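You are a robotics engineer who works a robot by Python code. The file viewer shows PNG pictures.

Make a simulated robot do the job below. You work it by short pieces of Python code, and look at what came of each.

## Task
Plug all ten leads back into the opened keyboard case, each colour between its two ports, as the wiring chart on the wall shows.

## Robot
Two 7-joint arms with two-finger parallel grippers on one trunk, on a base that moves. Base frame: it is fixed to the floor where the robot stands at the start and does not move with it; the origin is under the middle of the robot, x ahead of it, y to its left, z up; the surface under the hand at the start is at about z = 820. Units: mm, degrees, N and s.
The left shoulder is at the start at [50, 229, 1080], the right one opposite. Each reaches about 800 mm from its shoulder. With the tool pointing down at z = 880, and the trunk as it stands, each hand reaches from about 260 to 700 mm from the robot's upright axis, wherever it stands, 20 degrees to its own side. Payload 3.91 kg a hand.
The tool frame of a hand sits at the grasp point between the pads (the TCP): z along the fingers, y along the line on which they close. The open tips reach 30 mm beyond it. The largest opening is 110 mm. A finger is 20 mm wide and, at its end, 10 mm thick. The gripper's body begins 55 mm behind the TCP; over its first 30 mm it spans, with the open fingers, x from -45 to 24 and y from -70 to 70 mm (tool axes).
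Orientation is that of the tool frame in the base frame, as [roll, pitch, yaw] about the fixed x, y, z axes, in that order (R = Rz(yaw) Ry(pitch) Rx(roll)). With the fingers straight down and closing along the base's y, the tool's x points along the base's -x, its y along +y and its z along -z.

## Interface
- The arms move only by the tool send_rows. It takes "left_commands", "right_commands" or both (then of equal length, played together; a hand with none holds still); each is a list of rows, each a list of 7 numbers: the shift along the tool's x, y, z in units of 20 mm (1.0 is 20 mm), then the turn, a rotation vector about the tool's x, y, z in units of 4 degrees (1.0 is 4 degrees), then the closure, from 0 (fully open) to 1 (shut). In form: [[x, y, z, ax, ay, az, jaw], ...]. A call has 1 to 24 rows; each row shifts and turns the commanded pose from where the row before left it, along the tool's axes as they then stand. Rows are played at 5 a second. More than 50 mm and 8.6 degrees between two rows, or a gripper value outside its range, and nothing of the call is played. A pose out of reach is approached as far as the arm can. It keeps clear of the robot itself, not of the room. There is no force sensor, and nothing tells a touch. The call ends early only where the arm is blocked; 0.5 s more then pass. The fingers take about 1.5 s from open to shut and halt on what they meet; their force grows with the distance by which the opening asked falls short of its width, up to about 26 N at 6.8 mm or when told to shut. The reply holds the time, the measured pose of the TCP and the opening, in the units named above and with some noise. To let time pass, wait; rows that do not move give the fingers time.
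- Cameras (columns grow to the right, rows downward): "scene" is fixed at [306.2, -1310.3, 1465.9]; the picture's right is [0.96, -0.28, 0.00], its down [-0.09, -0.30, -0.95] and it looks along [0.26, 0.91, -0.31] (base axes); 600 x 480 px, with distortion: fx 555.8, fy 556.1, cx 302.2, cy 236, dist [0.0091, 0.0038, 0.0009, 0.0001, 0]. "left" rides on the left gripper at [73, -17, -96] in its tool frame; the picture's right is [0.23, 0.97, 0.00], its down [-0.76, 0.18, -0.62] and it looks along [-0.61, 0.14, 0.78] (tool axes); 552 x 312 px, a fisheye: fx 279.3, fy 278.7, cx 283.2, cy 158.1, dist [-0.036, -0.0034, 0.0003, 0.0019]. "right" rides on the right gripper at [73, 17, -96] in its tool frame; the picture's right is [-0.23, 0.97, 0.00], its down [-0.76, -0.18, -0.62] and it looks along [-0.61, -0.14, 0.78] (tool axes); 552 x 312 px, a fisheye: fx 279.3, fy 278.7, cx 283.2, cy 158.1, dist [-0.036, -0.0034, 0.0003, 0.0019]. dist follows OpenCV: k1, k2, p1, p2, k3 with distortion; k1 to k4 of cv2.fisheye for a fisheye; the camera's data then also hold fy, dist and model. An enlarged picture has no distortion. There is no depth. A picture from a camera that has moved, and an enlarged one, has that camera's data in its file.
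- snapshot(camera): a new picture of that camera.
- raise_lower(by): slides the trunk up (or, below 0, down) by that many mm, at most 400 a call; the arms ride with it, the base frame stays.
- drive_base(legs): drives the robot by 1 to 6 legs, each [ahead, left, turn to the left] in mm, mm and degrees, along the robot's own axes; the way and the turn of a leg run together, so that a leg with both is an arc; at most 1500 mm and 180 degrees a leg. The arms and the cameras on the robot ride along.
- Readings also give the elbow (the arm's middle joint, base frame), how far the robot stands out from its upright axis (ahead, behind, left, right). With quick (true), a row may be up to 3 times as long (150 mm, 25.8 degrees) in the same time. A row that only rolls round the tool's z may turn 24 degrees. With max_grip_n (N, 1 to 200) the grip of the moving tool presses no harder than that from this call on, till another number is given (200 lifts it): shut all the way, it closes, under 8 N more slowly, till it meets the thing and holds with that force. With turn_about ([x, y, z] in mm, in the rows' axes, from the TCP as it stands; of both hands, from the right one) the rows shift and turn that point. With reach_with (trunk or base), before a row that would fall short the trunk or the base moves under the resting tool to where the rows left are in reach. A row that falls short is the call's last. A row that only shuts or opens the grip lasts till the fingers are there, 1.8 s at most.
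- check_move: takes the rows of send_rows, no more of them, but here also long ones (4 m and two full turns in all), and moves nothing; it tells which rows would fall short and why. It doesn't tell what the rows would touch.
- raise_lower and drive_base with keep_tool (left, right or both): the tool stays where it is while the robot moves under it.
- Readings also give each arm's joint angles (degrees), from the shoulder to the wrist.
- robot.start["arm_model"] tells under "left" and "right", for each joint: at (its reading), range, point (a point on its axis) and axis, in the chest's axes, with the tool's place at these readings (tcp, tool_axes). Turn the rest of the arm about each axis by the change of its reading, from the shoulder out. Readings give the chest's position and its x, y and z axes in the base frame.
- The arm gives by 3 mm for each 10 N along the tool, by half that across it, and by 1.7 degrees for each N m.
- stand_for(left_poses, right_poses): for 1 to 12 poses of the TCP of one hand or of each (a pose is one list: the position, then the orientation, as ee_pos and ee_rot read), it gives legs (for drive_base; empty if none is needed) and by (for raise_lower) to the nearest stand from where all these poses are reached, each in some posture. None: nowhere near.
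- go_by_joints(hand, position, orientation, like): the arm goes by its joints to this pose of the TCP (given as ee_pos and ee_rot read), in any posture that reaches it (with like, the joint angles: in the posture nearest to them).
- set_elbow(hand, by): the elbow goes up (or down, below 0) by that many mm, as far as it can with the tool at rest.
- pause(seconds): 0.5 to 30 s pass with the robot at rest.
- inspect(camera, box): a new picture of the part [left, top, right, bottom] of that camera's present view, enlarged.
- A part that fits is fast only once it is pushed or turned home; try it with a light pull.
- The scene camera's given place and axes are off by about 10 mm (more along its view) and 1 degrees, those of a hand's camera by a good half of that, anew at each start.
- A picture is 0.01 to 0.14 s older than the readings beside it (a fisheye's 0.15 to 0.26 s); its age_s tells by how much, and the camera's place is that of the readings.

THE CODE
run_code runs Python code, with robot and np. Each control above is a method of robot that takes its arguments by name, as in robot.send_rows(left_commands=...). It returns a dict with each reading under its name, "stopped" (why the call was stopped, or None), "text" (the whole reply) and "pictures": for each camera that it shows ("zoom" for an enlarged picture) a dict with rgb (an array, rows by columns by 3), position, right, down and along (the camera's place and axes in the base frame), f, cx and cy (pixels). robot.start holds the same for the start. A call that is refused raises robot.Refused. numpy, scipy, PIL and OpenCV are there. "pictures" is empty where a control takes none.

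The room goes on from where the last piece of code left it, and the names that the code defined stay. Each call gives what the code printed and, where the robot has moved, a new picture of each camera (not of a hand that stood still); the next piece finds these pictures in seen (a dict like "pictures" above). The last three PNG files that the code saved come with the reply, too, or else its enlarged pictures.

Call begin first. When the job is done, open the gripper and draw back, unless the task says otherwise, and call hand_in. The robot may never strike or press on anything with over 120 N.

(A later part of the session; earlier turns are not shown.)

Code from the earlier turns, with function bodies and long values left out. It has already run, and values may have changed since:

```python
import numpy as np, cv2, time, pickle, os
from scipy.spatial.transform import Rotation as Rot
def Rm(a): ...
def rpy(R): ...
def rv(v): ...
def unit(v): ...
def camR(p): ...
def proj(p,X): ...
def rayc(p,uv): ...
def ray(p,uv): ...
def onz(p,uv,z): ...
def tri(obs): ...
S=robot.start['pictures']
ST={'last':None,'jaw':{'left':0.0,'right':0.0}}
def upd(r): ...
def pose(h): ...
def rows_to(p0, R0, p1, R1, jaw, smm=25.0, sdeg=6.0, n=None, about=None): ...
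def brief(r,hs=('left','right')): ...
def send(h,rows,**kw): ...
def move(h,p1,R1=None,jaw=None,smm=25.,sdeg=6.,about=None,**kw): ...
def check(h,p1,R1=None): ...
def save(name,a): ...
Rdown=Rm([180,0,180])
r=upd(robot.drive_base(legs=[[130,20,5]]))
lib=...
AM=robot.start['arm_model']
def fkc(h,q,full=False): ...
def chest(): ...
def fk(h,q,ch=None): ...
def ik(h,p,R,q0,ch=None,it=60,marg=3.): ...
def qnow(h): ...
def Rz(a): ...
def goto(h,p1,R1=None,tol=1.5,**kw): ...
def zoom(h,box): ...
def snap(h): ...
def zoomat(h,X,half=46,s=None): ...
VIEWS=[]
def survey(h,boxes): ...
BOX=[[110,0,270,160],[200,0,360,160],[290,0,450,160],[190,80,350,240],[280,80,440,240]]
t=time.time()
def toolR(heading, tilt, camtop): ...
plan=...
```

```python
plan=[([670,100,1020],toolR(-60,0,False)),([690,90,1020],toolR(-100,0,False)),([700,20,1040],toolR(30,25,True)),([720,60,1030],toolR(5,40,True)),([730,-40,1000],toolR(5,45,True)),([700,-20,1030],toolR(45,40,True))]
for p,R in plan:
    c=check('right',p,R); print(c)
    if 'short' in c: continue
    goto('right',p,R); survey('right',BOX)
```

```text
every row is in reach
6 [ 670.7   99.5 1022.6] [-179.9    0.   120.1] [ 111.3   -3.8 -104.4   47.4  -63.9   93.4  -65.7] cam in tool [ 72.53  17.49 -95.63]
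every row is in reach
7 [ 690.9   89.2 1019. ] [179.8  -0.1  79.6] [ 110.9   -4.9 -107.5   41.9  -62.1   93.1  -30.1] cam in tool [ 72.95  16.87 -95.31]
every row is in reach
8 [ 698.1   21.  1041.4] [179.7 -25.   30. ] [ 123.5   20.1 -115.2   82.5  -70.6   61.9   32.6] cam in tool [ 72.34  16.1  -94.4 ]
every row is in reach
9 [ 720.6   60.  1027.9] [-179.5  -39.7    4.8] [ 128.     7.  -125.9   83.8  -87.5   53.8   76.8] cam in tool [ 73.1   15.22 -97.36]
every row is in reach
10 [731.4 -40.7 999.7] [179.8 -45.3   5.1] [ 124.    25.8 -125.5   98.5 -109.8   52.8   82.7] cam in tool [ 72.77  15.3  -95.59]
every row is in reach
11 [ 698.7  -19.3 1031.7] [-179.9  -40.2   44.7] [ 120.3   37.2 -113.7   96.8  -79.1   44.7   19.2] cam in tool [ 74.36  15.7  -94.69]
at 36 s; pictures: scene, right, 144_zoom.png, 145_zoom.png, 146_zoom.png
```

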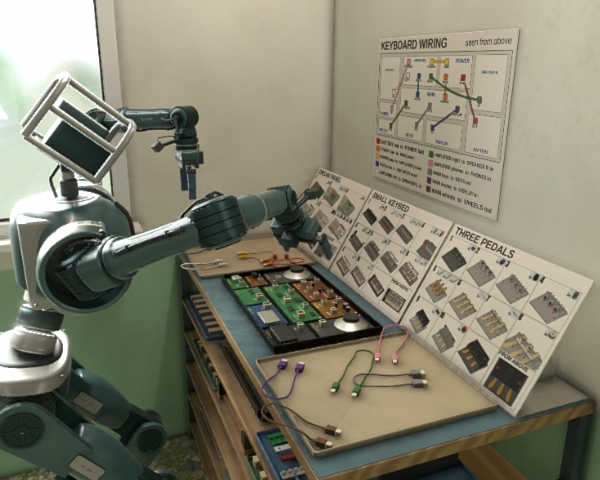

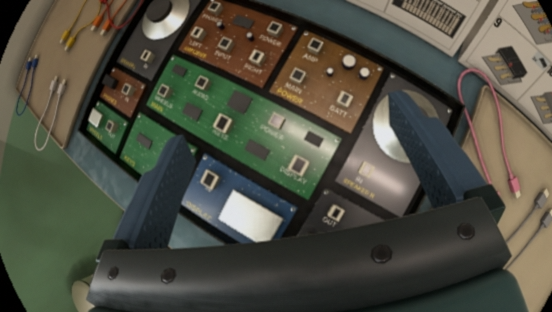

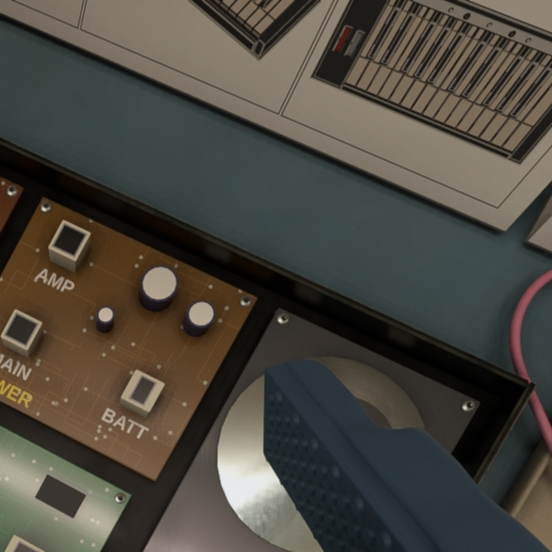

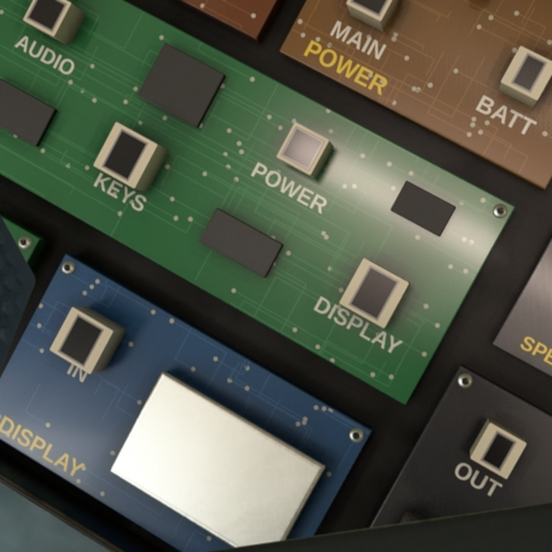

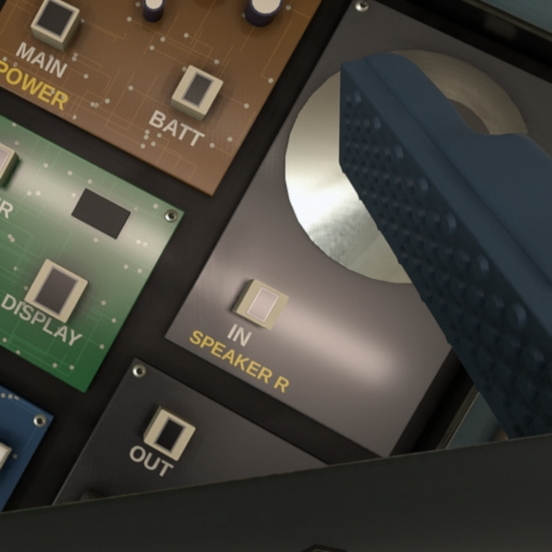

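```python
goto('right',[620,-300,1040],toolR(5,40,True)); survey('right',BOX)
plan=[([620,230,1020],toolR(5,0,False)),([660,170,1000],toolR(5,-10,False)),([640,200,1020],toolR(-25,0,False)),([640,130,1030],toolR(50,0,False)),([680,130,1020],toolR(100,0,False)),([690,200,1040],toolR(-30,25,True)),([700,160,1020],toolR(5,40,True)),([710,280,1000],toolR(5,45,True)),([690,260,1030],toolR(-40,40,True))]
for p,R in plan:
    c=check('left',p,R); print(c)
    if 'short' in c: continue
    goto('left',p,R); survey('left',BOX)
```

```text
12 [ 621.7 -299.9 1042.8] [179.4 -39.9   5.9] [ 137.8   81.7 -119.8  120.  -100.5   70.6   39.2] cam in tool [ 73.3   16.51 -96.27]
left hand would fall short: row 12 (row 12: joint 1, 2 at its end (1 is at the shoulder); short by 9.0 mm and 0.0 degrees; another posture of the arm reaches the last pose; with reach_with the robot looks for a place from which the rows are in reach)
left hand would fall short: row 8, 9, 10, 11, 12 (row 8: joint 1, 2 at its end (1 is at the shoulder); short by 13.0 mm and 1.0 degrees; another posture of the arm reaches the last pose; with reach_with the robot looks for a place from which the rows are in reach)
left hand would fall short: row 10, 11, 12 (row 10: joint 1, 2 at its end (1 is at the shoulder); short by 10.0 mm and 1.0 degrees; another posture of the arm reaches the last pose; with reach_with the robot looks for a place from which the rows are in reach)
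left hand would fall short: row 8, 9, 10, 11, 12 (row 8: joint 2 at its end (1 is at the shoulder); short by 19.0 mm and 3.0 degrees; another posture of the arm reaches the last pose; with reach_with the robot looks for a place from which the rows are in reach)
left hand would fall short: row 7, 8, 9, 10, 11, 12 (row 7: joint 1, 2 at its end (1 is at the shoulder); short by 11.0 mm and 3.0 degrees; another posture of the arm reaches the last pose; with reach_with the robot looks for a place from which the rows are in reach)
every row is in reach
13 [ 688.8  201.2 1038.7] [179.8 -24.7 -30. ] [-65.9 146.8  77.5  83.5 -76.1  69.3  14.5] cam in tool [ 73.77 -16.49 -93.59]
left hand would fall short: row 4, 6, 8, 10, 11 (row 4: joint 1, 2 at its end (1 is at the shoulder); short by 6.0 mm and 3.0 degrees; another posture of the arm reaches the last pose; with reach_with the robot looks for a place from which the rows are in reach)
every row is in reach
14 [ 712.3  278.2 1000.2] [179.9 -45.    5.1] [ -58.   140.8   56.7   99.6 -111.    52.    70.9] cam in tool [ 72.08 -16.76 -95.39]
every row is in reach
15 [ 688.6  260.6 1029.7] [-179.9  -40.3  -40.1] [-57.3 133.6  60.2  91.4 -62.   45.   -9.6] cam in tool [ 73.14 -16.86 -95.42]
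at 50 s; pictures: scene, right, left, 187_zoom.png, 188_zoom.png, 189_zoom.png
```

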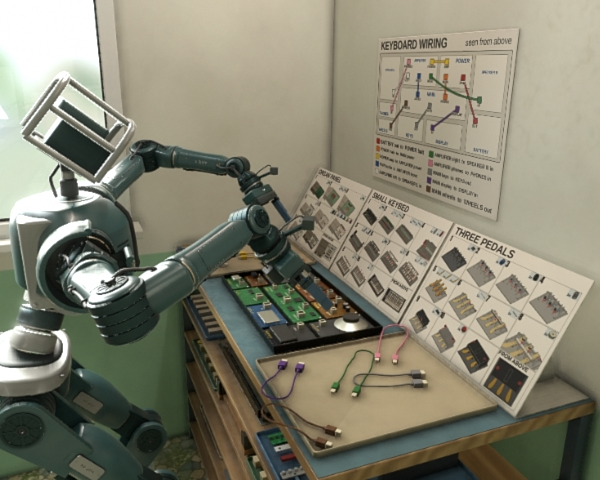

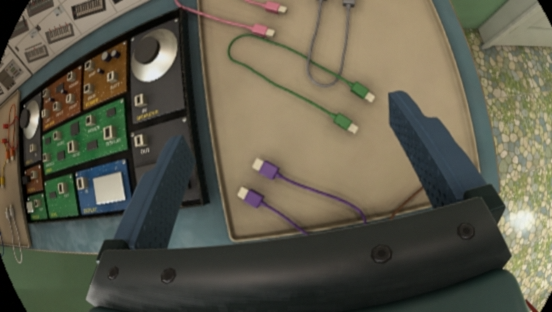

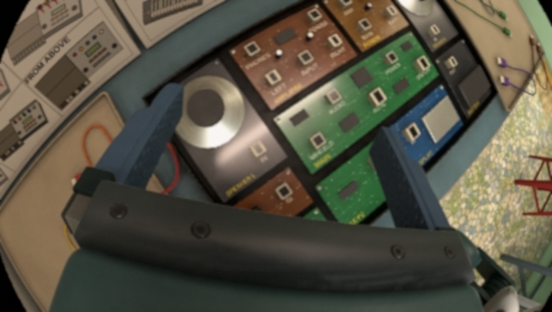

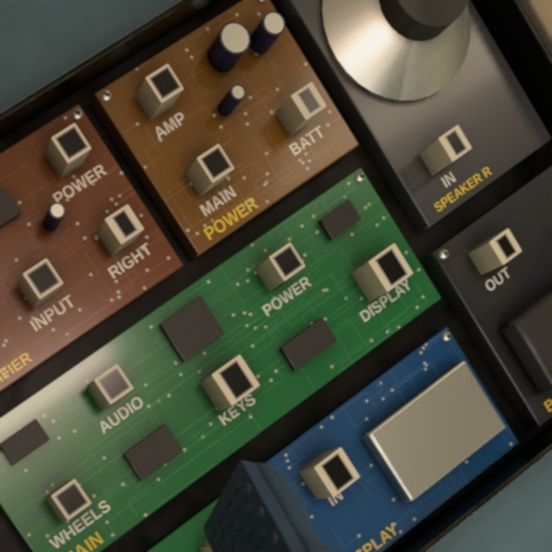

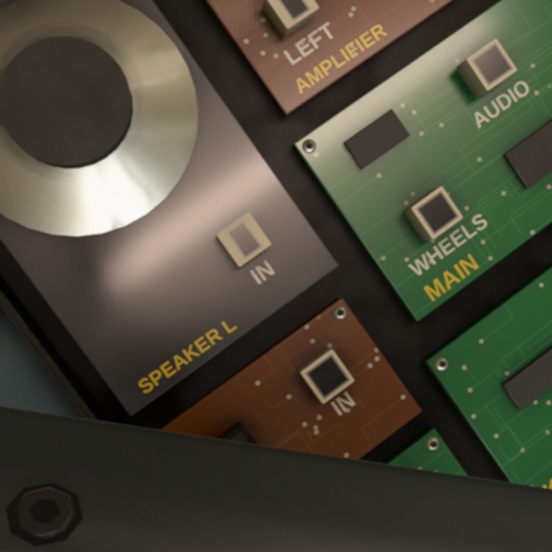

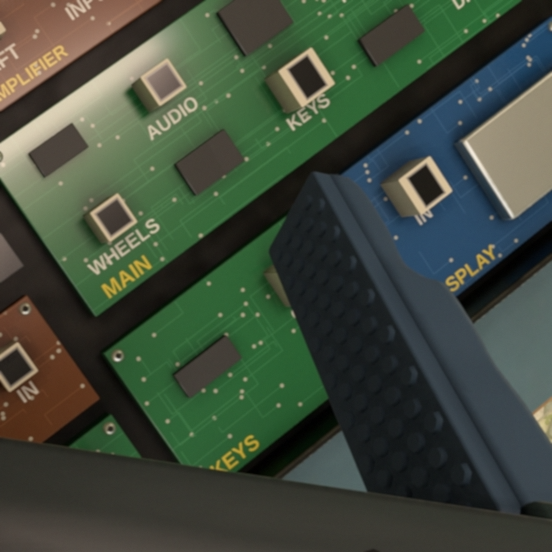

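```python
Rl=toolR(5,30,True)
goto('left',[500,300,1130],Rl); brief(ST['last'],['left'])
q=qnow('left'); q2=q.copy(); q2[0]+=180; q2[1]=180-q[1]; q2[2]-=180
print(q2,fk('left',q2)[0],rpy(fk('left',q2)[1]))
for q0 in ([110,40,-100,100,-70,70,40],[90,40,-80,100,-70,70,40]):
    print(ik('left',[500,300,1130],Rl,q0))
```

```text
left [498.5, 299.8, 1130.5] [-179.7, -29.9, 5.1] w 109.9 q [-12.2, 127.1, 46.0, 122.1, -68.3, 74.3, 55.3] elb [191.2, 500.4, 1270.7]
  t 52.6 stopped None base [127.8, 25.6, 5.2] chest [127.3, 26.2, 1078.8] out [490.0, 295.0, 539.0, 598.0]
[ 167.8   52.9 -134.   122.1  -68.3   74.3   55.3] [ 498.43  299.9  1130.97] [-179.83  -29.97    5.06]
(array([138.78,  61.03, -99.4 , 122.04, -78.56,  91.18,  60.29]), np.float64(0.19850214896985433), array([ 245.65,  529.41, 1202.68]))
(array([121.32,  60.89, -79.09, 121.99, -82.96,  99.8 ,  61.67]), np.float64(0.005086531025751623), array([ 274.35,  531.62, 1169.41]))
at 53 s; pictures: scene, left
```

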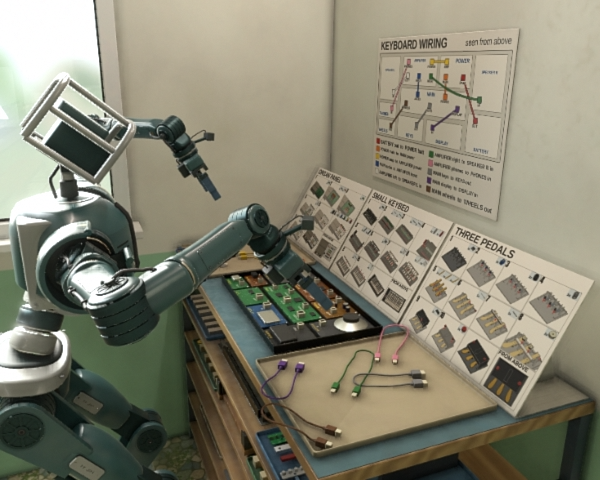

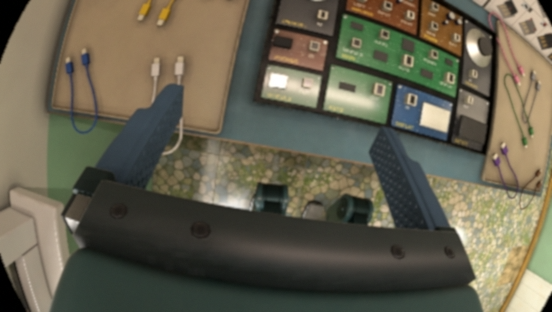

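```python
s=snap('left')
print('wall/table corner',onz(s,[[48,112],[58,60]],820))
s0=S['left']
print('sill',tri([(s0,[492,92]),(s,[10,186])]), tri([(s0,[508,70]),(s,[30,205])]))
qb=np.array([125,60.9,-83,122,-82,98,61.5]); qa=qnow('left'); c,C=chest()
for t in np.linspace(0,1,9):
    p,R,pts,ax=fkc('left',qa+(qb-qa)*t,True); print(c+C@p,c+C@pts[3],c+C@pts[5])
```

```text
wall/table corner [[424.64 711.46 820.  ]
 [525.26 716.14 820.  ]]
sill (array([318.63, 631.46, 924.06]), [49.72, 49.72]) (array([260.37, 672.75, 864.95]), [24.3, 24.3])
[ 498.34  299.97 1130.87] [ 190.59  501.38 1269.85] [ 403.92  291.06 1295.51]
[ 478.54  372.27 1144.56] [ 136.4   524.85 1237.88] [ 377.01  357.29 1304.46]
[ 459.58  418.   1138.25] [ 106.34  544.06 1191.03] [ 354.22  410.25 1296.17]
[ 453.29  434.46 1120.94] [ 103.97  558.38 1141.83] [ 346.09  442.82 1277.58]
[ 461.09  424.25 1104.99] [ 126.78  567.05 1103.04] [ 355.15  450.94 1260.44]
[ 476.23  394.61 1098.58] [ 166.71  569.22 1084.83] [ 375.09  434.28 1254.45]
[ 490.18  356.06 1102.86] [ 211.98  564.16 1092.48] [ 394.97  396.52 1262.23]
[ 498.1   320.38 1114.68] [ 249.81  551.46 1125.38] [ 405.65  345.13 1278.82]
[ 499.76  298.09 1131.9 ] [ 269.15  531.09 1177.3 ] [ 404.33  290.18 1296.01]
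at 53 s; pictures: none, as the robot has not moved
```

```python
r=upd(robot.go_by_joints(hand='left',position=[500,300,1130],orientation=[float(x) for x in rpy(Rl)],like=[float(x) for x in qb])); brief(r,['left'])
plan=[([700,160,1020],toolR(5,40,True)),([680,130,1020],toolR(100,0,False)),([640,130,1030],toolR(50,0,False)),([620,230,1020],toolR(5,0,False)),([660,170,1000],toolR(5,-10,False)),([640,200,1020],toolR(-25,0,False))]
for p,R in plan:
    c=check('left',p,R); print(c)
    if 'short' in c: continue
    goto('left',p,R); survey('left',BOX)
pickle.dump(VIEWS,open('/workdir/views.pkl','wb'))
```

```text
left [499.8, 299.9, 1130.5] [179.8, -30.1, 5.0] w 109.9 q [126.3, 61.5, -84.9, 122.1, -81.7, 97.2, 61.2] elb [264.3, 532.3, 1178.0]
  t 57.5 stopped None base [127.8, 25.6, 5.2] chest [127.2, 26.2, 1079.2] out [490.0, 295.0, 554.0, 598.0]
every row is in reach
16 [ 700.1  161.  1018.2] [180.  -39.9   5. ] [ 107.5   26.9  -97.7   94.8 -112.2   74.6   72.3] cam in tool [ 71.79 -16.33 -96.  ]
every row is in reach
17 [ 681.1  129.6 1021.9] [180.   -0.1 -79.9] [104.9   9.8 -91.3  57.2 -78.1  98.9 -36.8] cam in tool [ 72.65 -18.58 -93.97]
every row is in reach
18 [ 639.9  129.9 1028.2] [ 179.8    0.4 -130. ] [105.5  15.7 -88.6  71.7 -77.8 100.2 -77.9] cam in tool [ 71.89 -16.82 -94.86]
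every row is in reach
19 [ 620.   230.4 1018.8] [-179.8    0.  -174.9] [ 102.7   32.8  -85.5   83.7  -80.4  102.3 -127.5] cam in tool [ 72.56 -16.85 -94.74]
every row is in reach
20 [ 659.7  170.  1000.8] [ 179.9  -10.1 -175.2] [ 100.    14.5  -86.8   58.   -77.5  107.2 -134.4] cam in tool [ 72.1  -17.76 -95.77]
every row is in reach
21 [ 639.1  199.6 1021.6] [180.    0.  155.1] [ 103.2   25.8  -86.    76.4  -80.6  102.2 -158. ] cam in tool [ 70.87 -16.91 -94.1 ]
at 73 s; pictures: scene, left, 246_zoom.png, 247_zoom.png, 248_zoom.png
```

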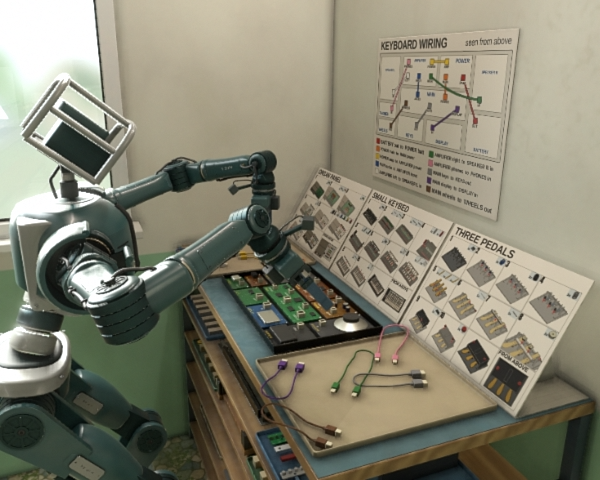

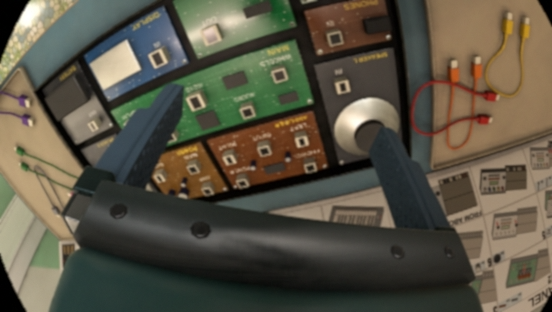

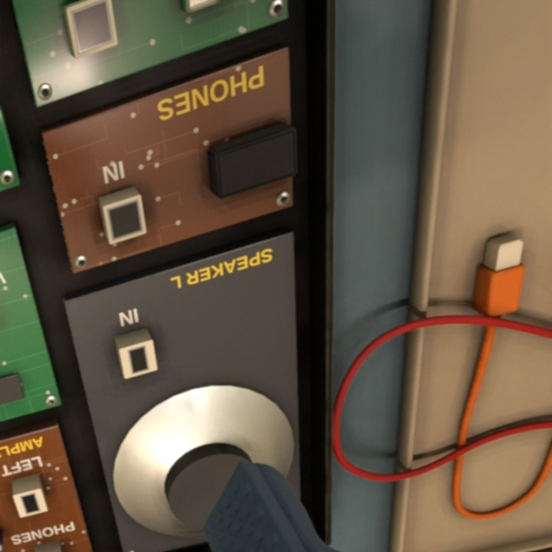

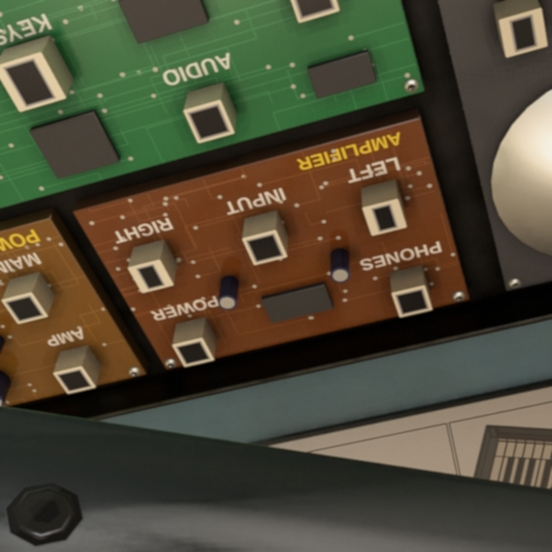

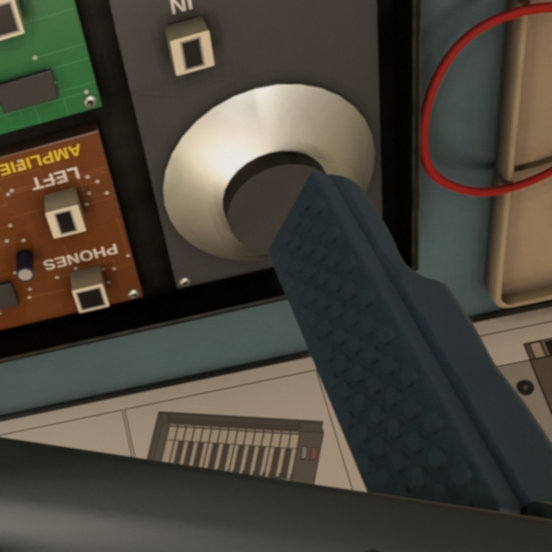

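```python
lib=r'''
def ortho(p,x0,x1,y0,y1,z,res,Rc=None,org=None):
    # top-down picture: up = +x, left = +y (in frame Rc, org)
    xs=np.arange(x1,x0,-res); ys=np.arange(y1,y0,-res)
    X,Y=np.meshgrid(xs,ys,indexing='ij'); Pw=np.c_[X.ravel(),Y.ravel(),np.full(X.size,z)]
    if Rc is not None: Pw=Pw@Rc.T+org
    uv=proj(p,Pw).astype(np.float32); d=(Pw-p['position'])@camR(p)[:,2]
    H,W=p['rgb'].shape[:2]
    ok=((uv[:,0]>1)&(uv[:,0]<W-2)&(uv[:,1]>1)&(uv[:,1]<H-2)&(d>0)).reshape(X.shape)
    im=cv2.remap(np.ascontiguousarray(p['rgb']),uv[:,0].reshape(X.shape),uv[:,1].reshape(X.shape),cv2.INTER_CUBIC)
    im[~ok]=0
    return im,ok
def mosaic(zs,*a,**k):
    acc=None
    for z in zs:
        im,ok=ortho(z,*a,**k)
        w=cv2.distanceTransform(np.pad(ok,1).astype(np.uint8),cv2.DIST_L2,3)[1:-1,1:-1]
        if acc is None: acc=im.astype(np.float32)*w[...,None]; W=w
        else: acc+=im*w[...,None]; W=W+w
    return (acc/np.maximum(W,1e-6)[...,None]).astype(np.uint8),W>0
'''
open('/workdir/lib4.py','w').write(lib); exec(lib)
t=time.time()
G=(520,920,-200,370,828,0.33)
sift=cv2.SIFT_create(contrastThreshold=0.015)
for i,v in enumerate(VIEWS):
    im,ok=mosaic(v['zs'],*G); g=cv2.cvtColor(im,cv2.COLOR_RGB2GRAY)
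    m=cv2.erode(ok.astype(np.uint8),np.ones((15,15),np.uint8))
    kp=sift.detect(g,m); seen_=set(); k2=[]
    for k in kp:
        key=(round(k.pt[0],1),round(k.pt[1],1))
        if key in seen_ or k.size>25: continue
        seen_.add(key); k.angle=0; k.size=max(k.size,5); k2.append(k)
    kp,de=sift.compute(g,k2)
    pts=np.array([k.pt for k in kp]); v['xy']=np.c_[G[1]-pts[:,1]*G[5],G[3]-pts[:,0]*G[5]]; v['de']=de; v['or']=im
    d=np.c_[v['xy'],np.full(len(pts),G[4])]-v['zs'][0]['position']; d=d@camR(v['zs'][0]); v['rc']=d/np.linalg.norm(d,axis=1)[:,None]
    print(i,len(kp),end='; ')
print(time.time()-t)
save('a',cv2.resize(VIEWS[9]['or'],None,fx=.5,fy=.5,interpolation=cv2.INTER_AREA)); save('b',cv2.resize(VIEWS[16]['or'],None,fx=.5,fy=.5,interpolation=cv2.INTER_AREA))
```

```text
0 1976; 1 2744; 2 2461; 3 2619; 4 1966; 5 2605; 6 2018; 7 2153; 8 2900; 9 2166; 10 1534; 11 2864; 12 895; 13 2258; 14 1042; 15 2291; 16 1613; 17 1696; 18 2170; 19 1844; 20 2186; 21 2019; 128.50649690628052
at 73 s; pictures: a.png, b.png
```

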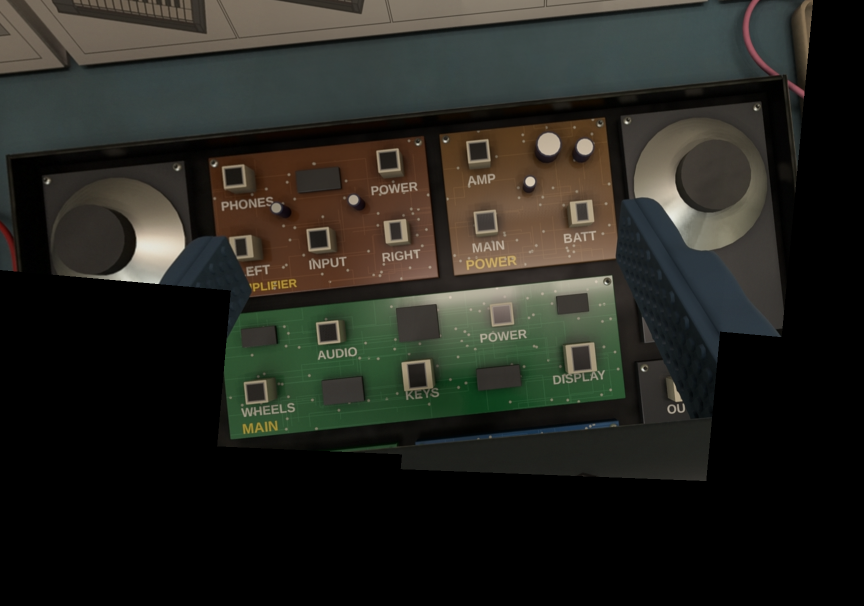

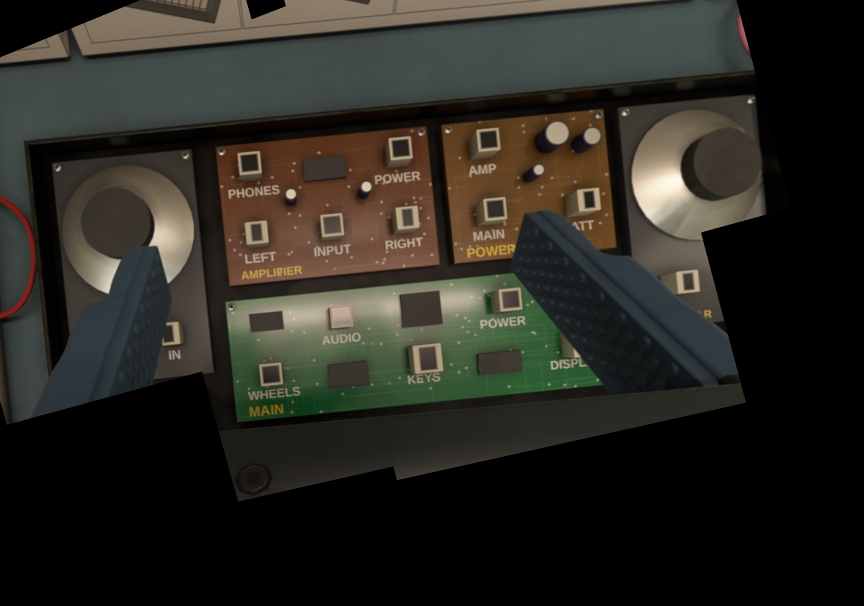

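```python
from scipy.optimize import least_squares
from scipy.sparse import lil_matrix
t=time.time()
PAIRS=[]
N=len(VIEWS)
for i in range(N):
    for j in range(i+1,N):
        a,b=VIEWS[i],VIEWS[j]
        m=cv2.BFMatcher().knnMatch(a['de'],b['de'],k=2)
        m=np.array([(x.queryIdx,x.trainIdx) for x,y in m if x.distance<0.75*y.distance])
        if len(m)<20: continue
        m=m[np.linalg.norm(a['xy'][m[:,0]]-b['xy'][m[:,1]],axis=1)<30]
        if len(m)<20: continue
        H,inl=cv2.findHomography(a['xy'][m[:,0]],b['xy'][m[:,1]],cv2.RANSAC,0.35)
        if H is None or inl.sum()<25: continue
        m=m[inl.ravel()>0]
        if len(m)>120: m=m[np.random.choice(len(m),120,replace=False)]
        PAIRS.append((i,j,m))
print(len(PAIRS),[sum(1 for p in PAIRS if i in p[:2]) for i in range(N)],time.time()-t)
I=np.concatenate([np.full(len(m),i) for i,j,m in PAIRS]); J=np.concatenate([np.full(len(m),j) for i,j,m in PAIRS])
RA=np.concatenate([VIEWS[i]['rc'][m[:,0]] for i,j,m in PAIRS]); RB=np.concatenate([VIEWS[j]['rc'][m[:,1]] for i,j,m in PAIRS])
C0=np.array([v['s']['position'] for v in VIEWS]); R0=np.array([camR(v['s']) for v in VIEWS]); HI=np.array([0 if v['h']=='left' else 1 for v in VIEWS])
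def cams(x):
    d=x[:6*N].reshape(N,6); he=x[6*N:6*N+12].reshape(2,6)
    Rg=R0@Rot.from_rotvec(np.radians(he[HI,3:])).as_matrix(); Cg=C0+np.einsum('nij,nj->ni',R0,he[HI,:3])
    return Cg+d[:,:3],Rot.from_rotvec(np.radians(d[:,3:])).as_matrix()@Rg
def res(x):
    C,R=cams(x); zb=x[-1]
    da=np.einsum('nij,nj->ni',R[I],RA); db=np.einsum('nij,nj->ni',R[J],RB)
    A=C[I]+da*((zb-C[I,2])/da[:,2])[:,None]; B=C[J]+db*((zb-C[J,2])/db[:,2])[:,None]
    e=((A-B)[:,:2]/0.15); e=e/np.sqrt(np.sqrt(1+(e**2).sum(1)/2))[:,None]
    d=x[:6*N].reshape(N,6)
    return np.r_[0.4*e.ravel(),(d/np.array([1,1,1,.15,.15,.15])).ravel(),(x[6*N:6*N+12].reshape(2,6)/np.array([6,6,6,1,1,1])).ravel()]
x0=np.r_[np.zeros(6*N+12),828.]
sol=least_squares(res,x0,max_nfev=25); x=sol.x
print(time.time()-t,'rms',np.sqrt(np.mean(res(x)[:2*len(I)]**2))/0.4*0.15,'zb',x[-1]); print(x[6*N:6*N+12].reshape(2,6)); print(x[:6*N].reshape(N,6))
```

```text
229 [21, 21, 21, 21, 21, 21, 21, 21, 21, 21, 21, 21, 19, 21, 20, 21, 21, 20, 21, 21, 21, 21] 51.38951301574707
127.20370864868164 rms 0.07777151296643553 zb 835.4948401774927
[[-0.95  0.54 -4.8  -0.34  0.5  -0.03]
 [-1.43 -3.28  1.92  0.41  0.13  0.15]]
[[ 1.06  0.47 -0.39 -0.04 -0.02 -0.05]
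 [-0.7  -1.03  0.18  0.02 -0.05  0.04]
 [ 0.51 -0.66  0.32 -0.03 -0.01  0.05]
 [-0.97  0.22  0.53 -0.03 -0.06  0.04]
 [-0.19  0.76 -0.92  0.06  0.04 -0.02]
 [ 0.54  1.12  0.42 -0.03 -0.01  0.01]
 [ 0.52  0.4  -0.23 -0.01 -0.02  0.01]
 [ 0.02  0.2   1.1   0.05 -0.02  0.04]
 [ 0.39 -0.05  0.85  0.07 -0.09 -0.02]
 [ 0.2  -0.52 -0.96  0.01 -0.01 -0.06]
 [ 0.45  0.35  0.33  0.04  0.08  0.01]
 [-0.38 -0.4  -0.07  0.   -0.05  0.01]
 [ 0.3   2.69 -1.11 -0.03  0.01 -0.07]
 [-0.52  0.32 -0.09  0.04 -0.01 -0.  ]
 [-0.43 -1.04  0.61 -0.03 -0.01  0.  ]
 [ 0.12 -0.78 -0.25 -0.12 -0.01  0.01]
 [-0.04  0.53  0.03  0.07  0.07 -0.04]
 [-1.12 -0.09 -0.03 -0.01 -0.03  0.11]
 [-0.16 -1.06 -0.1   0.06 -0.09 -0.01]
 [ 0.87 -1.54  0.39  0.04 -0.11 -0.11]
 [-0.22  0.31 -0.83  0.08  0.15 -0.02]
 [-0.25 -0.2   0.28 -0.04  0.05  0.02]]
at 73 s; pictures: none, as the robot has not moved
```

```python
CB,RB_=cams(x); ZB=x[-1]; HE=x[6*N:6*N+12].reshape(2,6).copy()
MOUNT={}
for h,hi in (('left',0),('right',1)):
    idx=[i for i in range(N) if HI[i]==hi]
    tt=np.array([VIEWS[i]['R'].T@(CB[i]-VIEWS[i]['P']) for i in idx]); rr=Rot.from_matrix([VIEWS[i]['R'].T@RB_[i] for i in idx])
    MOUNT[h]=(tt.mean(0),rr.mean().as_matrix()); print(h,tt.mean(0),tt.std(0),np.degrees((rr*rr.mean().inv()).as_rotvec()).std(0))
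    ch=(np.array([127.8,25.9,1079.]),Rz(5.15))
    tt=np.array([fk(h,VIEWS[i]['q'],ch)[1].T@(CB[i]-fk(h,VIEWS[i]['q'],ch)[0]) for i in idx]); print('  by joints',tt.mean(0),tt.std(0))
lib=r'''
def setpose(p,C,R):
    q=dict(p); q['position']=np.array(C); q['right'],q['down'],q['along']=R[:,0],R[:,1],R[:,2]; return q
def cal(p):
    # calibrated camera pose: mean of the camera's own reading and the TCP reading
    h=p['hand']; he=HE[0 if h=='left' else 1]; R=camR(p)
    C1=p['position']+R@he[:3]; R1=R@rv(he[3:])
    C2=p['P']+p['R']@MOUNT[h][0]
    return setpose(p,0.5*(C1+C2),R1)
def Kof(p): return np.array([[p['f'],0,p['cx']],[0,p.get('fy',p['f']),p['cy']],[0,0,1.]])
def warp(p,O,U,V,W,H):
    # picture of the plane O+u*U+v*V from a pinhole picture
    R=camR(p); M=Kof(p)@R.T@np.c_[U,V,O-p['position']]
    im=cv2.warpPerspective(np.ascontiguousarray(p['rgb']),M,(W,H),flags=cv2.INTER_LINEAR|cv2.WARP_INVERSE_MAP)
    h,w=p['rgb'].shape[:2]
    ok=cv2.warpPerspective(np.pad(np.ones((h-4,w-4),np.uint8),2),M,(W,H),flags=cv2.INTER_NEAREST|cv2.WARP_INVERSE_MAP)>0
    return im,ok
def top(p,x0,x1,y0,y1,z,res,Rc=np.eye(3)):
    return warp(p,Rc@np.array([x1,y1,z]),Rc@np.array([0,-res,0]),Rc@np.array([-res,0,0]),int((y1-y0)/res),int((x1-x0)/res))
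def tops(zs,*a,**k):
    acc=None
    for z in zs:
        im,ok=top(z,*a,**k)
        w=cv2.distanceTransform(np.pad(ok,1).astype(np.uint8),cv2.DIST_L2,3)[1:-1,1:-1]
        if acc is None: acc=im.astype(np.float32)*w[...,None]; W=w
        else: acc+=im*w[...,None]; W=W+w
    return (acc/np.maximum(W,1e-6)[...,None]).astype(np.uint8),W>0
'''
open('/workdir/lib5.py','w').write(lib); exec(lib)
for i,v in enumerate(VIEWS):
    v['zc']=[setpose(z,CB[i],RB_[i]) for z in v['zs']]; v['sc']=setpose(v['s'],CB[i],RB_[i])
def medmos(G,Rc,views=None):
    st=[]
    for v in (views or VIEWS):
        im,ok=tops(v['zc'],*G,Rc=Rc); f=im.astype(np.float32); f[~ok]=np.nan; st.append(f)
    return np.nan_to_num(np.nanmedian(np.array(st),axis=0)).astype(np.uint8)
import warnings; warnings.simplefilter('ignore')
t=time.time()
RC=Rz(5.1)
m=medmos((540,900,-260,290,ZB,0.5),RC); save('a',m); print(time.time()-t)
pickle.dump((HE,MOUNT,ZB,CB,RB_),open('/workdir/cal.pkl','wb'))
```

```text
left [ 74.61 -18.56 -98.97] [0.71 0.74 0.78] [0.06 0.04 0.07]
  by joints [ 75.03 -18.6  -99.61] [0.81 1.01 1.02]
right [ 74.21  15.87 -92.34] [0.93 1.49 0.58] [0.08 0.08 0.08]
  by joints [ 74.44  15.93 -92.81] [0.89 1.07 0.77]
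23.13980531692505
at 73 s; pictures: a.png
```

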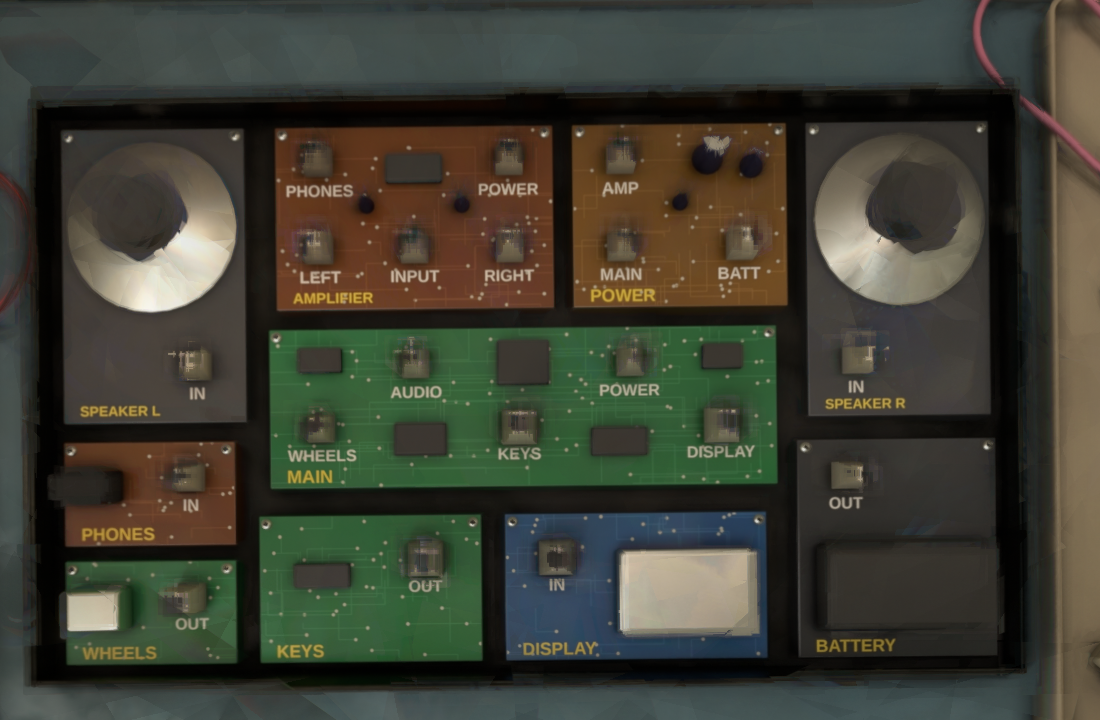

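```python
px={'amp_phones':(315,158),'amp_power':(508,156),'amp_left':(316,244),'amp_input':(413,244),'amp_right':(509,243),'pow_amp':(620,155),'pow_main':(621,243),'pow_batt':(740,242),
'spkL':(195,363),'spkR':(857,355),'main_audio':(414,357),'main_power':(630,356),'main_wheels':(318,426),'main_keys':(519,425),'main_display':(721,424),'phones':(188,476),'batt':(846,474),'wheels':(189,597),'keys':(424,557),'display':(556,556)}
RC0=RC; RC=Rz(5.72)
PORT={k:(RC.T@RC0@np.array([900-v*.5,290-u*.5,0]))[:2] for k,(u,v) in px.items()}
def patches(c,z,half=13,res=0.15):
    out=[]
    for v in VIEWS:
        best=None
        for zc in v['zc']:
            uv=proj(zc,RC@np.r_[c,z])[0]; mg=min(uv.min(),552-uv.max())
            if mg>40 and (best is None or mg>best[0]): best=(mg,zc)
        if best is None: continue
        im,ok=top(best[1],c[0]-half,c[0]+half,c[1]-half,c[1]+half,z,res,RC)
        if ok.all(): out.append(im)
    n=min(min(o.shape[:2]) for o in out)
    return np.array([o[:n,:n] for o in out])
for k in ['amp_input','main_keys','spkL','batt','display','wheels']:
    sc=[]; zz=np.arange(844,854,0.5)
    for z in zz:
        P=patches(PORT[k],z,half=8,res=0.2); g=P.astype(float).mean(3); gx=np.diff(g,axis=1)[:,:,1:]; gy=np.diff(g,axis=2)[:,1:]
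        sc.append((np.median(gx,0)**2+np.median(gy,0)**2).mean())
    print(k,len(P),zz[np.argmax(sc)],np.round(sc,0))
```

```text
amp_input 19 848.5 [  0.   1.   2.   4.  10.  22.  44.  75. 101. 109.  90.  58.  32.  14.   5.   1.   0.   0.   0.   0.]
main_keys 19 848.5 [ 0.  0.  2.  5. 11. 21. 32. 42. 53. 61. 58. 48. 37. 25. 13.  5.  2.  1.  0.  0.]
spkL 13 848.5 [ 1.  1.  2.  3.  7. 17. 34. 58. 83. 90. 77. 50. 29. 16.  8.  4.  2.  1.  1.  1.]
batt 14 848.5 [  1.   1.   2.   3.   6.  15.  33.  62.  99. 114.  87.  52.  26.  12.   5.   1.   1.   0.   0.   0.]
display 16 848.5 [ 0.  1.  2.  5.  9. 17. 29. 39. 51. 63. 61. 50. 38. 26. 14.  7.  4.  2.  1.  0.]
wheels 7 848.5 [ 1.  1.  3.  6. 12. 23. 38. 53. 70. 79. 70. 62. 41. 23. 12.  6.  3.  1.  1.  1.]
at 73 s; pictures: none, as the robot has not moved
```

```python
ZP=848.4
from scipy.ndimage import gaussian_filter1d
def edges(pr,res,half):
    # outer and inner edges of the bright rim along a profile
    d=gaussian_filter1d(pr,1.0,order=1); n=len(pr); c=n//2
    def pk(a,lo,hi):
        i=lo+int(np.argmax(a[lo:hi])); i=min(max(i,1),n-2); den=a[i-1]-2*a[i]+a[i+1]
        return i+(0.5*(a[i-1]-a[i+1])/den if den else 0)
    o1=pk(d,0,c-int(5/res)); o2=pk(-d,c+int(5/res),n); i1=pk(-d,int(o1),c); i2=pk(d,c,int(o2))
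    return half-np.array([o1,i1,i2,o2])*res
tiles=[]; HOLE={}
for k in PORT:
    for it in range(2):
        P=patches(PORT[k],ZP,half=13,res=0.125); m=np.median(P,0); g=m.mean(2); n=len(g); c=n//2
        ex=edges(g[:,c-16:c+16].mean(1),0.125,13); ey=edges(g[c-16:c+16].mean(0),0.125,13)
        PORT[k]=PORT[k]+[(ex[1]+ex[2])/2,(ey[1]+ey[2])/2]
    HOLE[k]=(ex[1]-ex[2],ey[1]-ey[2],ex[0]-ex[3],ey[0]-ey[3])
    print('%-13s'%k,len(P),PORT[k],'hole x,y / outer x,y',np.array(HOLE[k]))
    m=np.ascontiguousarray(m.astype(np.uint8)); cv2.putText(m,k,(2,14),0,0.5,(255,255,0),1); tiles.append(m[:205,:205])
save('a',np.vstack([np.hstack(tiles[i:i+5]) for i in range(0,20,5)]))
```

```text
amp_phones    17 [820.16 122.09] hole x,y / outer x,y [10.2  10.1  13.87 13.85]
amp_power     16 [820.06  26.87] hole x,y / outer x,y [10.15 10.05 13.94 13.95]
amp_left      17 [776.44 122.06] hole x,y / outer x,y [10.38  6.37 13.91 13.81]
amp_input     19 [776.47  74.44] hole x,y / outer x,y [10.25 10.15 13.85 13.95]
amp_right     19 [776.56  26.86] hole x,y / outer x,y [10.    6.06 13.78 13.88]
pow_amp       17 [819.99 -28.55] hole x,y / outer x,y [10.21 10.16 13.81 13.84]
pow_main      17 [776.53 -28.58] hole x,y / outer x,y [10.21 10.11 13.7  13.79]
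pow_batt      17 [776.42 -88.04] hole x,y / outer x,y [10.36  6.14 13.79 13.95]
spkL          13 [719.18 183.61] hole x,y / outer x,y [ 9.91  5.96 14.   13.77]
spkR          14 [ 718.91 -145.61] hole x,y / outer x,y [10.15  6.   13.9  13.86]
main_audio    19 [719.03  74.53] hole x,y / outer x,y [10.1  10.13 13.82 13.88]
main_power    19 [718.97 -32.56] hole x,y / outer x,y [10.1  10.11 13.95 13.98]
main_wheels   17 [687.25 122.18] hole x,y / outer x,y [10.27 10.13 13.92 13.88]
main_keys     19 [687.23  23.07] hole x,y / outer x,y [14.08 10.07 17.81 17.83]
main_display  18 [687.17 -78.12] hole x,y / outer x,y [14.   10.11 17.67 17.71]
phones        11 [663.53 187.58] hole x,y / outer x,y [10.09 10.24 13.84 13.77]
batt          14 [ 661.36 -139.58] hole x,y / outer x,y [10.15  6.11 14.08 13.83]
wheels        7 [603.85 187.59] hole x,y / outer x,y [10.64 10.33 13.78 14.06]
keys          13 [621.87  70.67] hole x,y / outer x,y [13.88  9.8  17.77 17.76]
display       15 [621.77   5.23] hole x,y / outer x,y [14.08 10.19 17.72 17.79]
at 73 s; pictures: a.png
```

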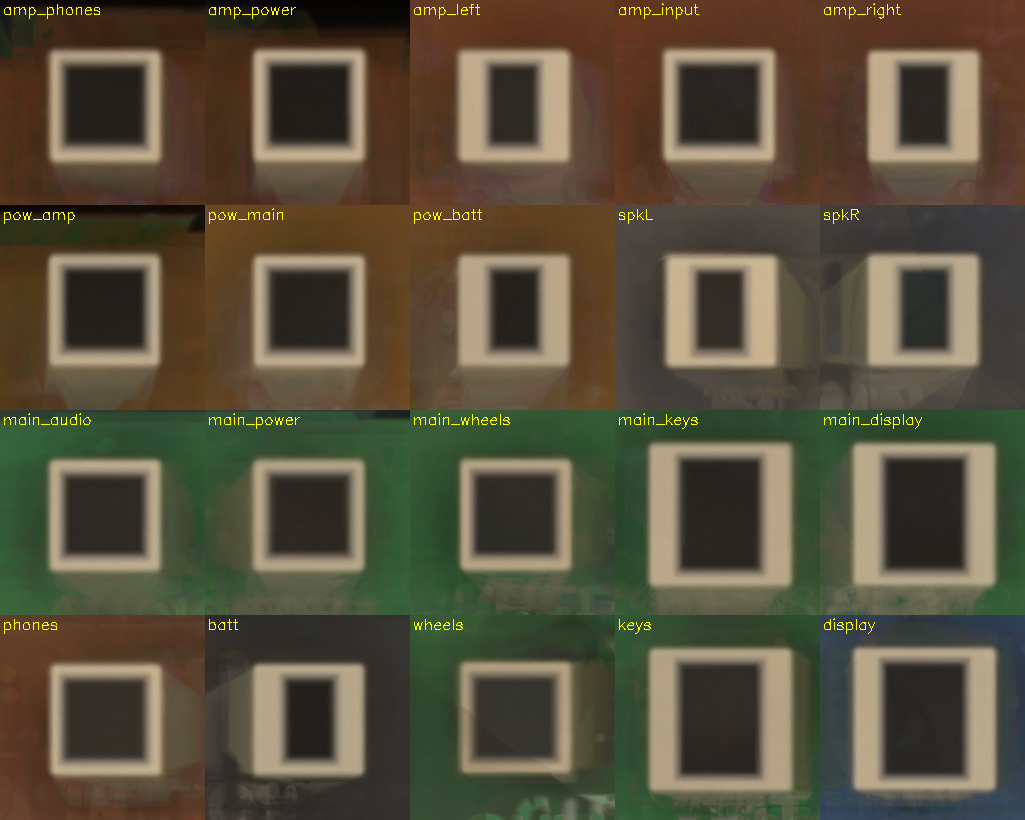

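```python
def W2B(p): return RC@np.array(p,float)
def B2W(p): return RC.T@np.array(p,float)
A0=5.72
BOX2=[[100,0,260,160],[200,0,360,160],[300,0,460,160],[150,80,310,240],[270,80,430,240]]
def look(h,boxes=BOX2):
    upd(robot.pause(seconds=0.5)); s=cal(snap(h)); return s,[cal(zoom(h,b)) for b in boxes]
TR=[];TL=[]
print(B2W(pose('right')[0]),B2W(pose('left')[0]))
for p in ([600,-400,1060],[720,-400,1060]):
    R=toolR(A0,35,True); c=check('right',W2B(p),R); print(c)
    if 'short' in c: continue
    goto('right',W2B(p),R); TR.append(look('right'))
for p in ([700,380,1060],[560,400,1080]):
    R=toolR(A0,35,True); c=check('left',W2B(p),R); print(c)
    if 'short' in c: continue
    goto('left',W2B(p),R); TL.append(look('left')); brief(ST['last'],['left'])
for n,T,G in (('a',TR,(440,960,-680,-200,828,0.55)),('b',TL,(420,940,220,700,828,0.55))):
    ims=[]
    for s,zs in T:
        im,ok=ortho(s,*G,Rc=RC,org=np.zeros(3)); im2,ok2=tops(zs,*G,Rc=RC); im=im[:im2.shape[0],:im2.shape[1]]; im[ok2]=im2[ok2]; ims.append(im)
    save(n,np.hstack(ims))
```

```text
[ 588.85 -361.99 1041.6 ] [ 655.81  134.91 1021.6 ]
every row is in reach
every row is in reach
left hand would fall short: row 2, 3, 4, 5, 6, 7, 8, 9, 10, 11, 12 (row 2: joint 7 at its end (1 is at the shoulder); short by 19.0 mm and 11.0 degrees; another posture of the arm reaches the last pose; with reach_with the robot looks for a place from which the rows are in reach)
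left hand would fall short: row 2, 3, 4, 5, 6, 7, 8, 9, 10, 11, 12 (row 2: joint 7 at its end (1 is at the shoulder); short by 17.0 mm and 8.0 degrees; another posture of the arm reaches the last pose; with reach_with the robot looks for a place from which the rows are in reach)
Traceback (most recent call last):
  File "code22", line 22, in <module>
    save(n,np.hstack(ims))
           ~~~~~~~~~^^^^^
ValueError: need at least one array to concatenate
at 77 s; pictures: scene, right, a.png
```

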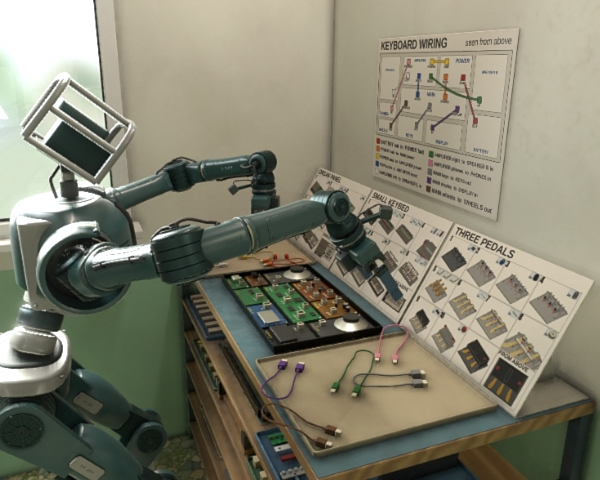

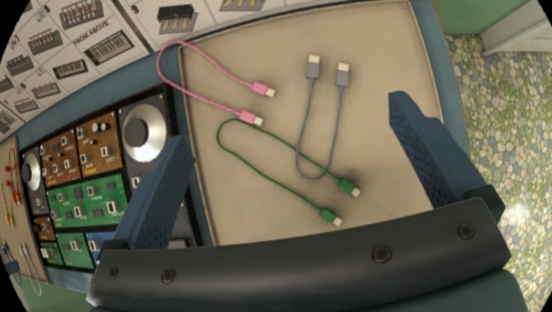

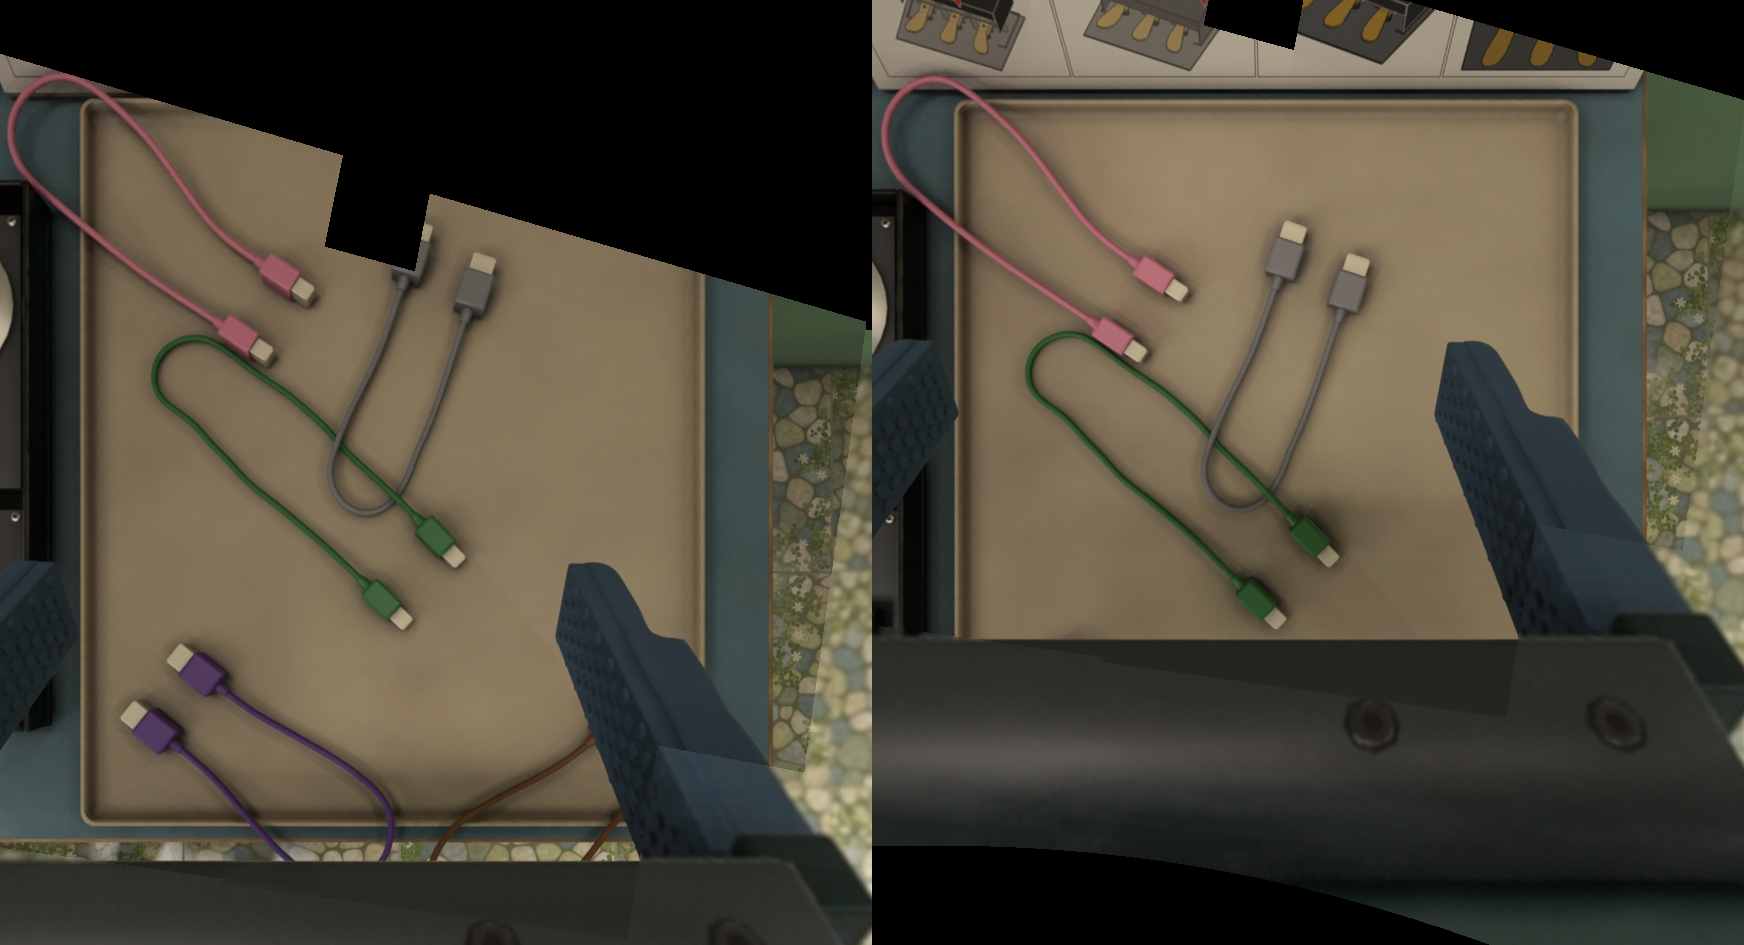

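```python
def roll(h,deg):
    n=int(np.ceil(abs(deg)/15)); return send(h,[[0,0,0,0,0,deg/n/4,ST['jaw'][h]]]*n)
q=qnow('left'); print(q)
print(robot.check_move(left_commands=[[0,0,0,0,0,-20/4,0]])['text'], rpy(pose('left')[1]@rv([0,0,-20])), ik('left',pose('left')[0],pose('left')[1]@rv([0,0,-20]),q)[0])
roll('left',-190); brief(ST['last'],['left'])
for p in ([700,380,1060],[560,400,1080]):
    R=toolR(A0,35,True); c=check('left',W2B(p),R); print(c)
    if 'short' in c: continue
    goto('left',W2B(p),R); TL.append(look('left')); brief(ST['last'],['left'])
R=toolR(A0,25,True); p=[540,-500,1060]; print(check('right',W2B(p),R)); goto('right',W2B(p),R); TR.append(look('right'))
def topview(T,G):
    ims=[]
    for s,zs in T:
        im,ok=ortho(s,*G,Rc=RC,org=np.zeros(3)); im2,ok2=tops(zs,*G,Rc=RC); im=im[:im2.shape[0],:im2.shape[1]]; im[ok2]=im2[ok2]; ims.append(im)
    return np.hstack(ims)
save('a',topview(TR[2:],(400,760,-680,-200,828,0.55))); save('b',topview(TL,(420,940,220,700,828,0.55)))
```

```text
[ 103.1   25.8  -86.    76.5  -80.7  102.1 -158. ]
every row is in reach [180.    0.  175.1] [ 103.72   25.82  -86.79   76.41  -79.94  101.75 -138.09]
  left [640.0, 201.0, 1020.2] [180.0, 0.0, -14.5] w 109.9 q [109.4, 25.8, -96.5, 76.5, -73.5, 96.2, 30.9] elb [421.5, 397.5, 1173.4]
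  t 80.3 stopped None base [127.8, 25.6, 5.2] chest [128.2, 26.1, 1079.8] out [626.0, 295.0, 412.0, 550.0]
every row is in reach
  left [661.2, 449.5, 1058.9] [179.9, -35.1, 5.3] w 109.9 q [111.9, 63.5, -95.2, 91.6, -96.6, 73.3, 29.5] elb [275.7, 539.5, 1140.9]
  t 83.5 stopped None base [127.8, 25.6, 5.2] chest [127.3, 26.5, 1080.3] out [621.0, 295.0, 559.0, 550.0]
every row is in reach
  left [516.2, 450.4, 1081.3] [-179.9, -34.9, 5.7] w 109.9 q [118.0, 84.9, -87.4, 118.4, -92.9, 86.7, 34.1] elb [171.3, 568.9, 1101.2]
  t 85.7 stopped None base [127.8, 25.6, 5.2] chest [127.2, 26.6, 1080.3] out [621.0, 295.0, 597.0, 550.0]
every row is in reach
at 88 s; pictures: scene, right, left, a.png, b.png
```

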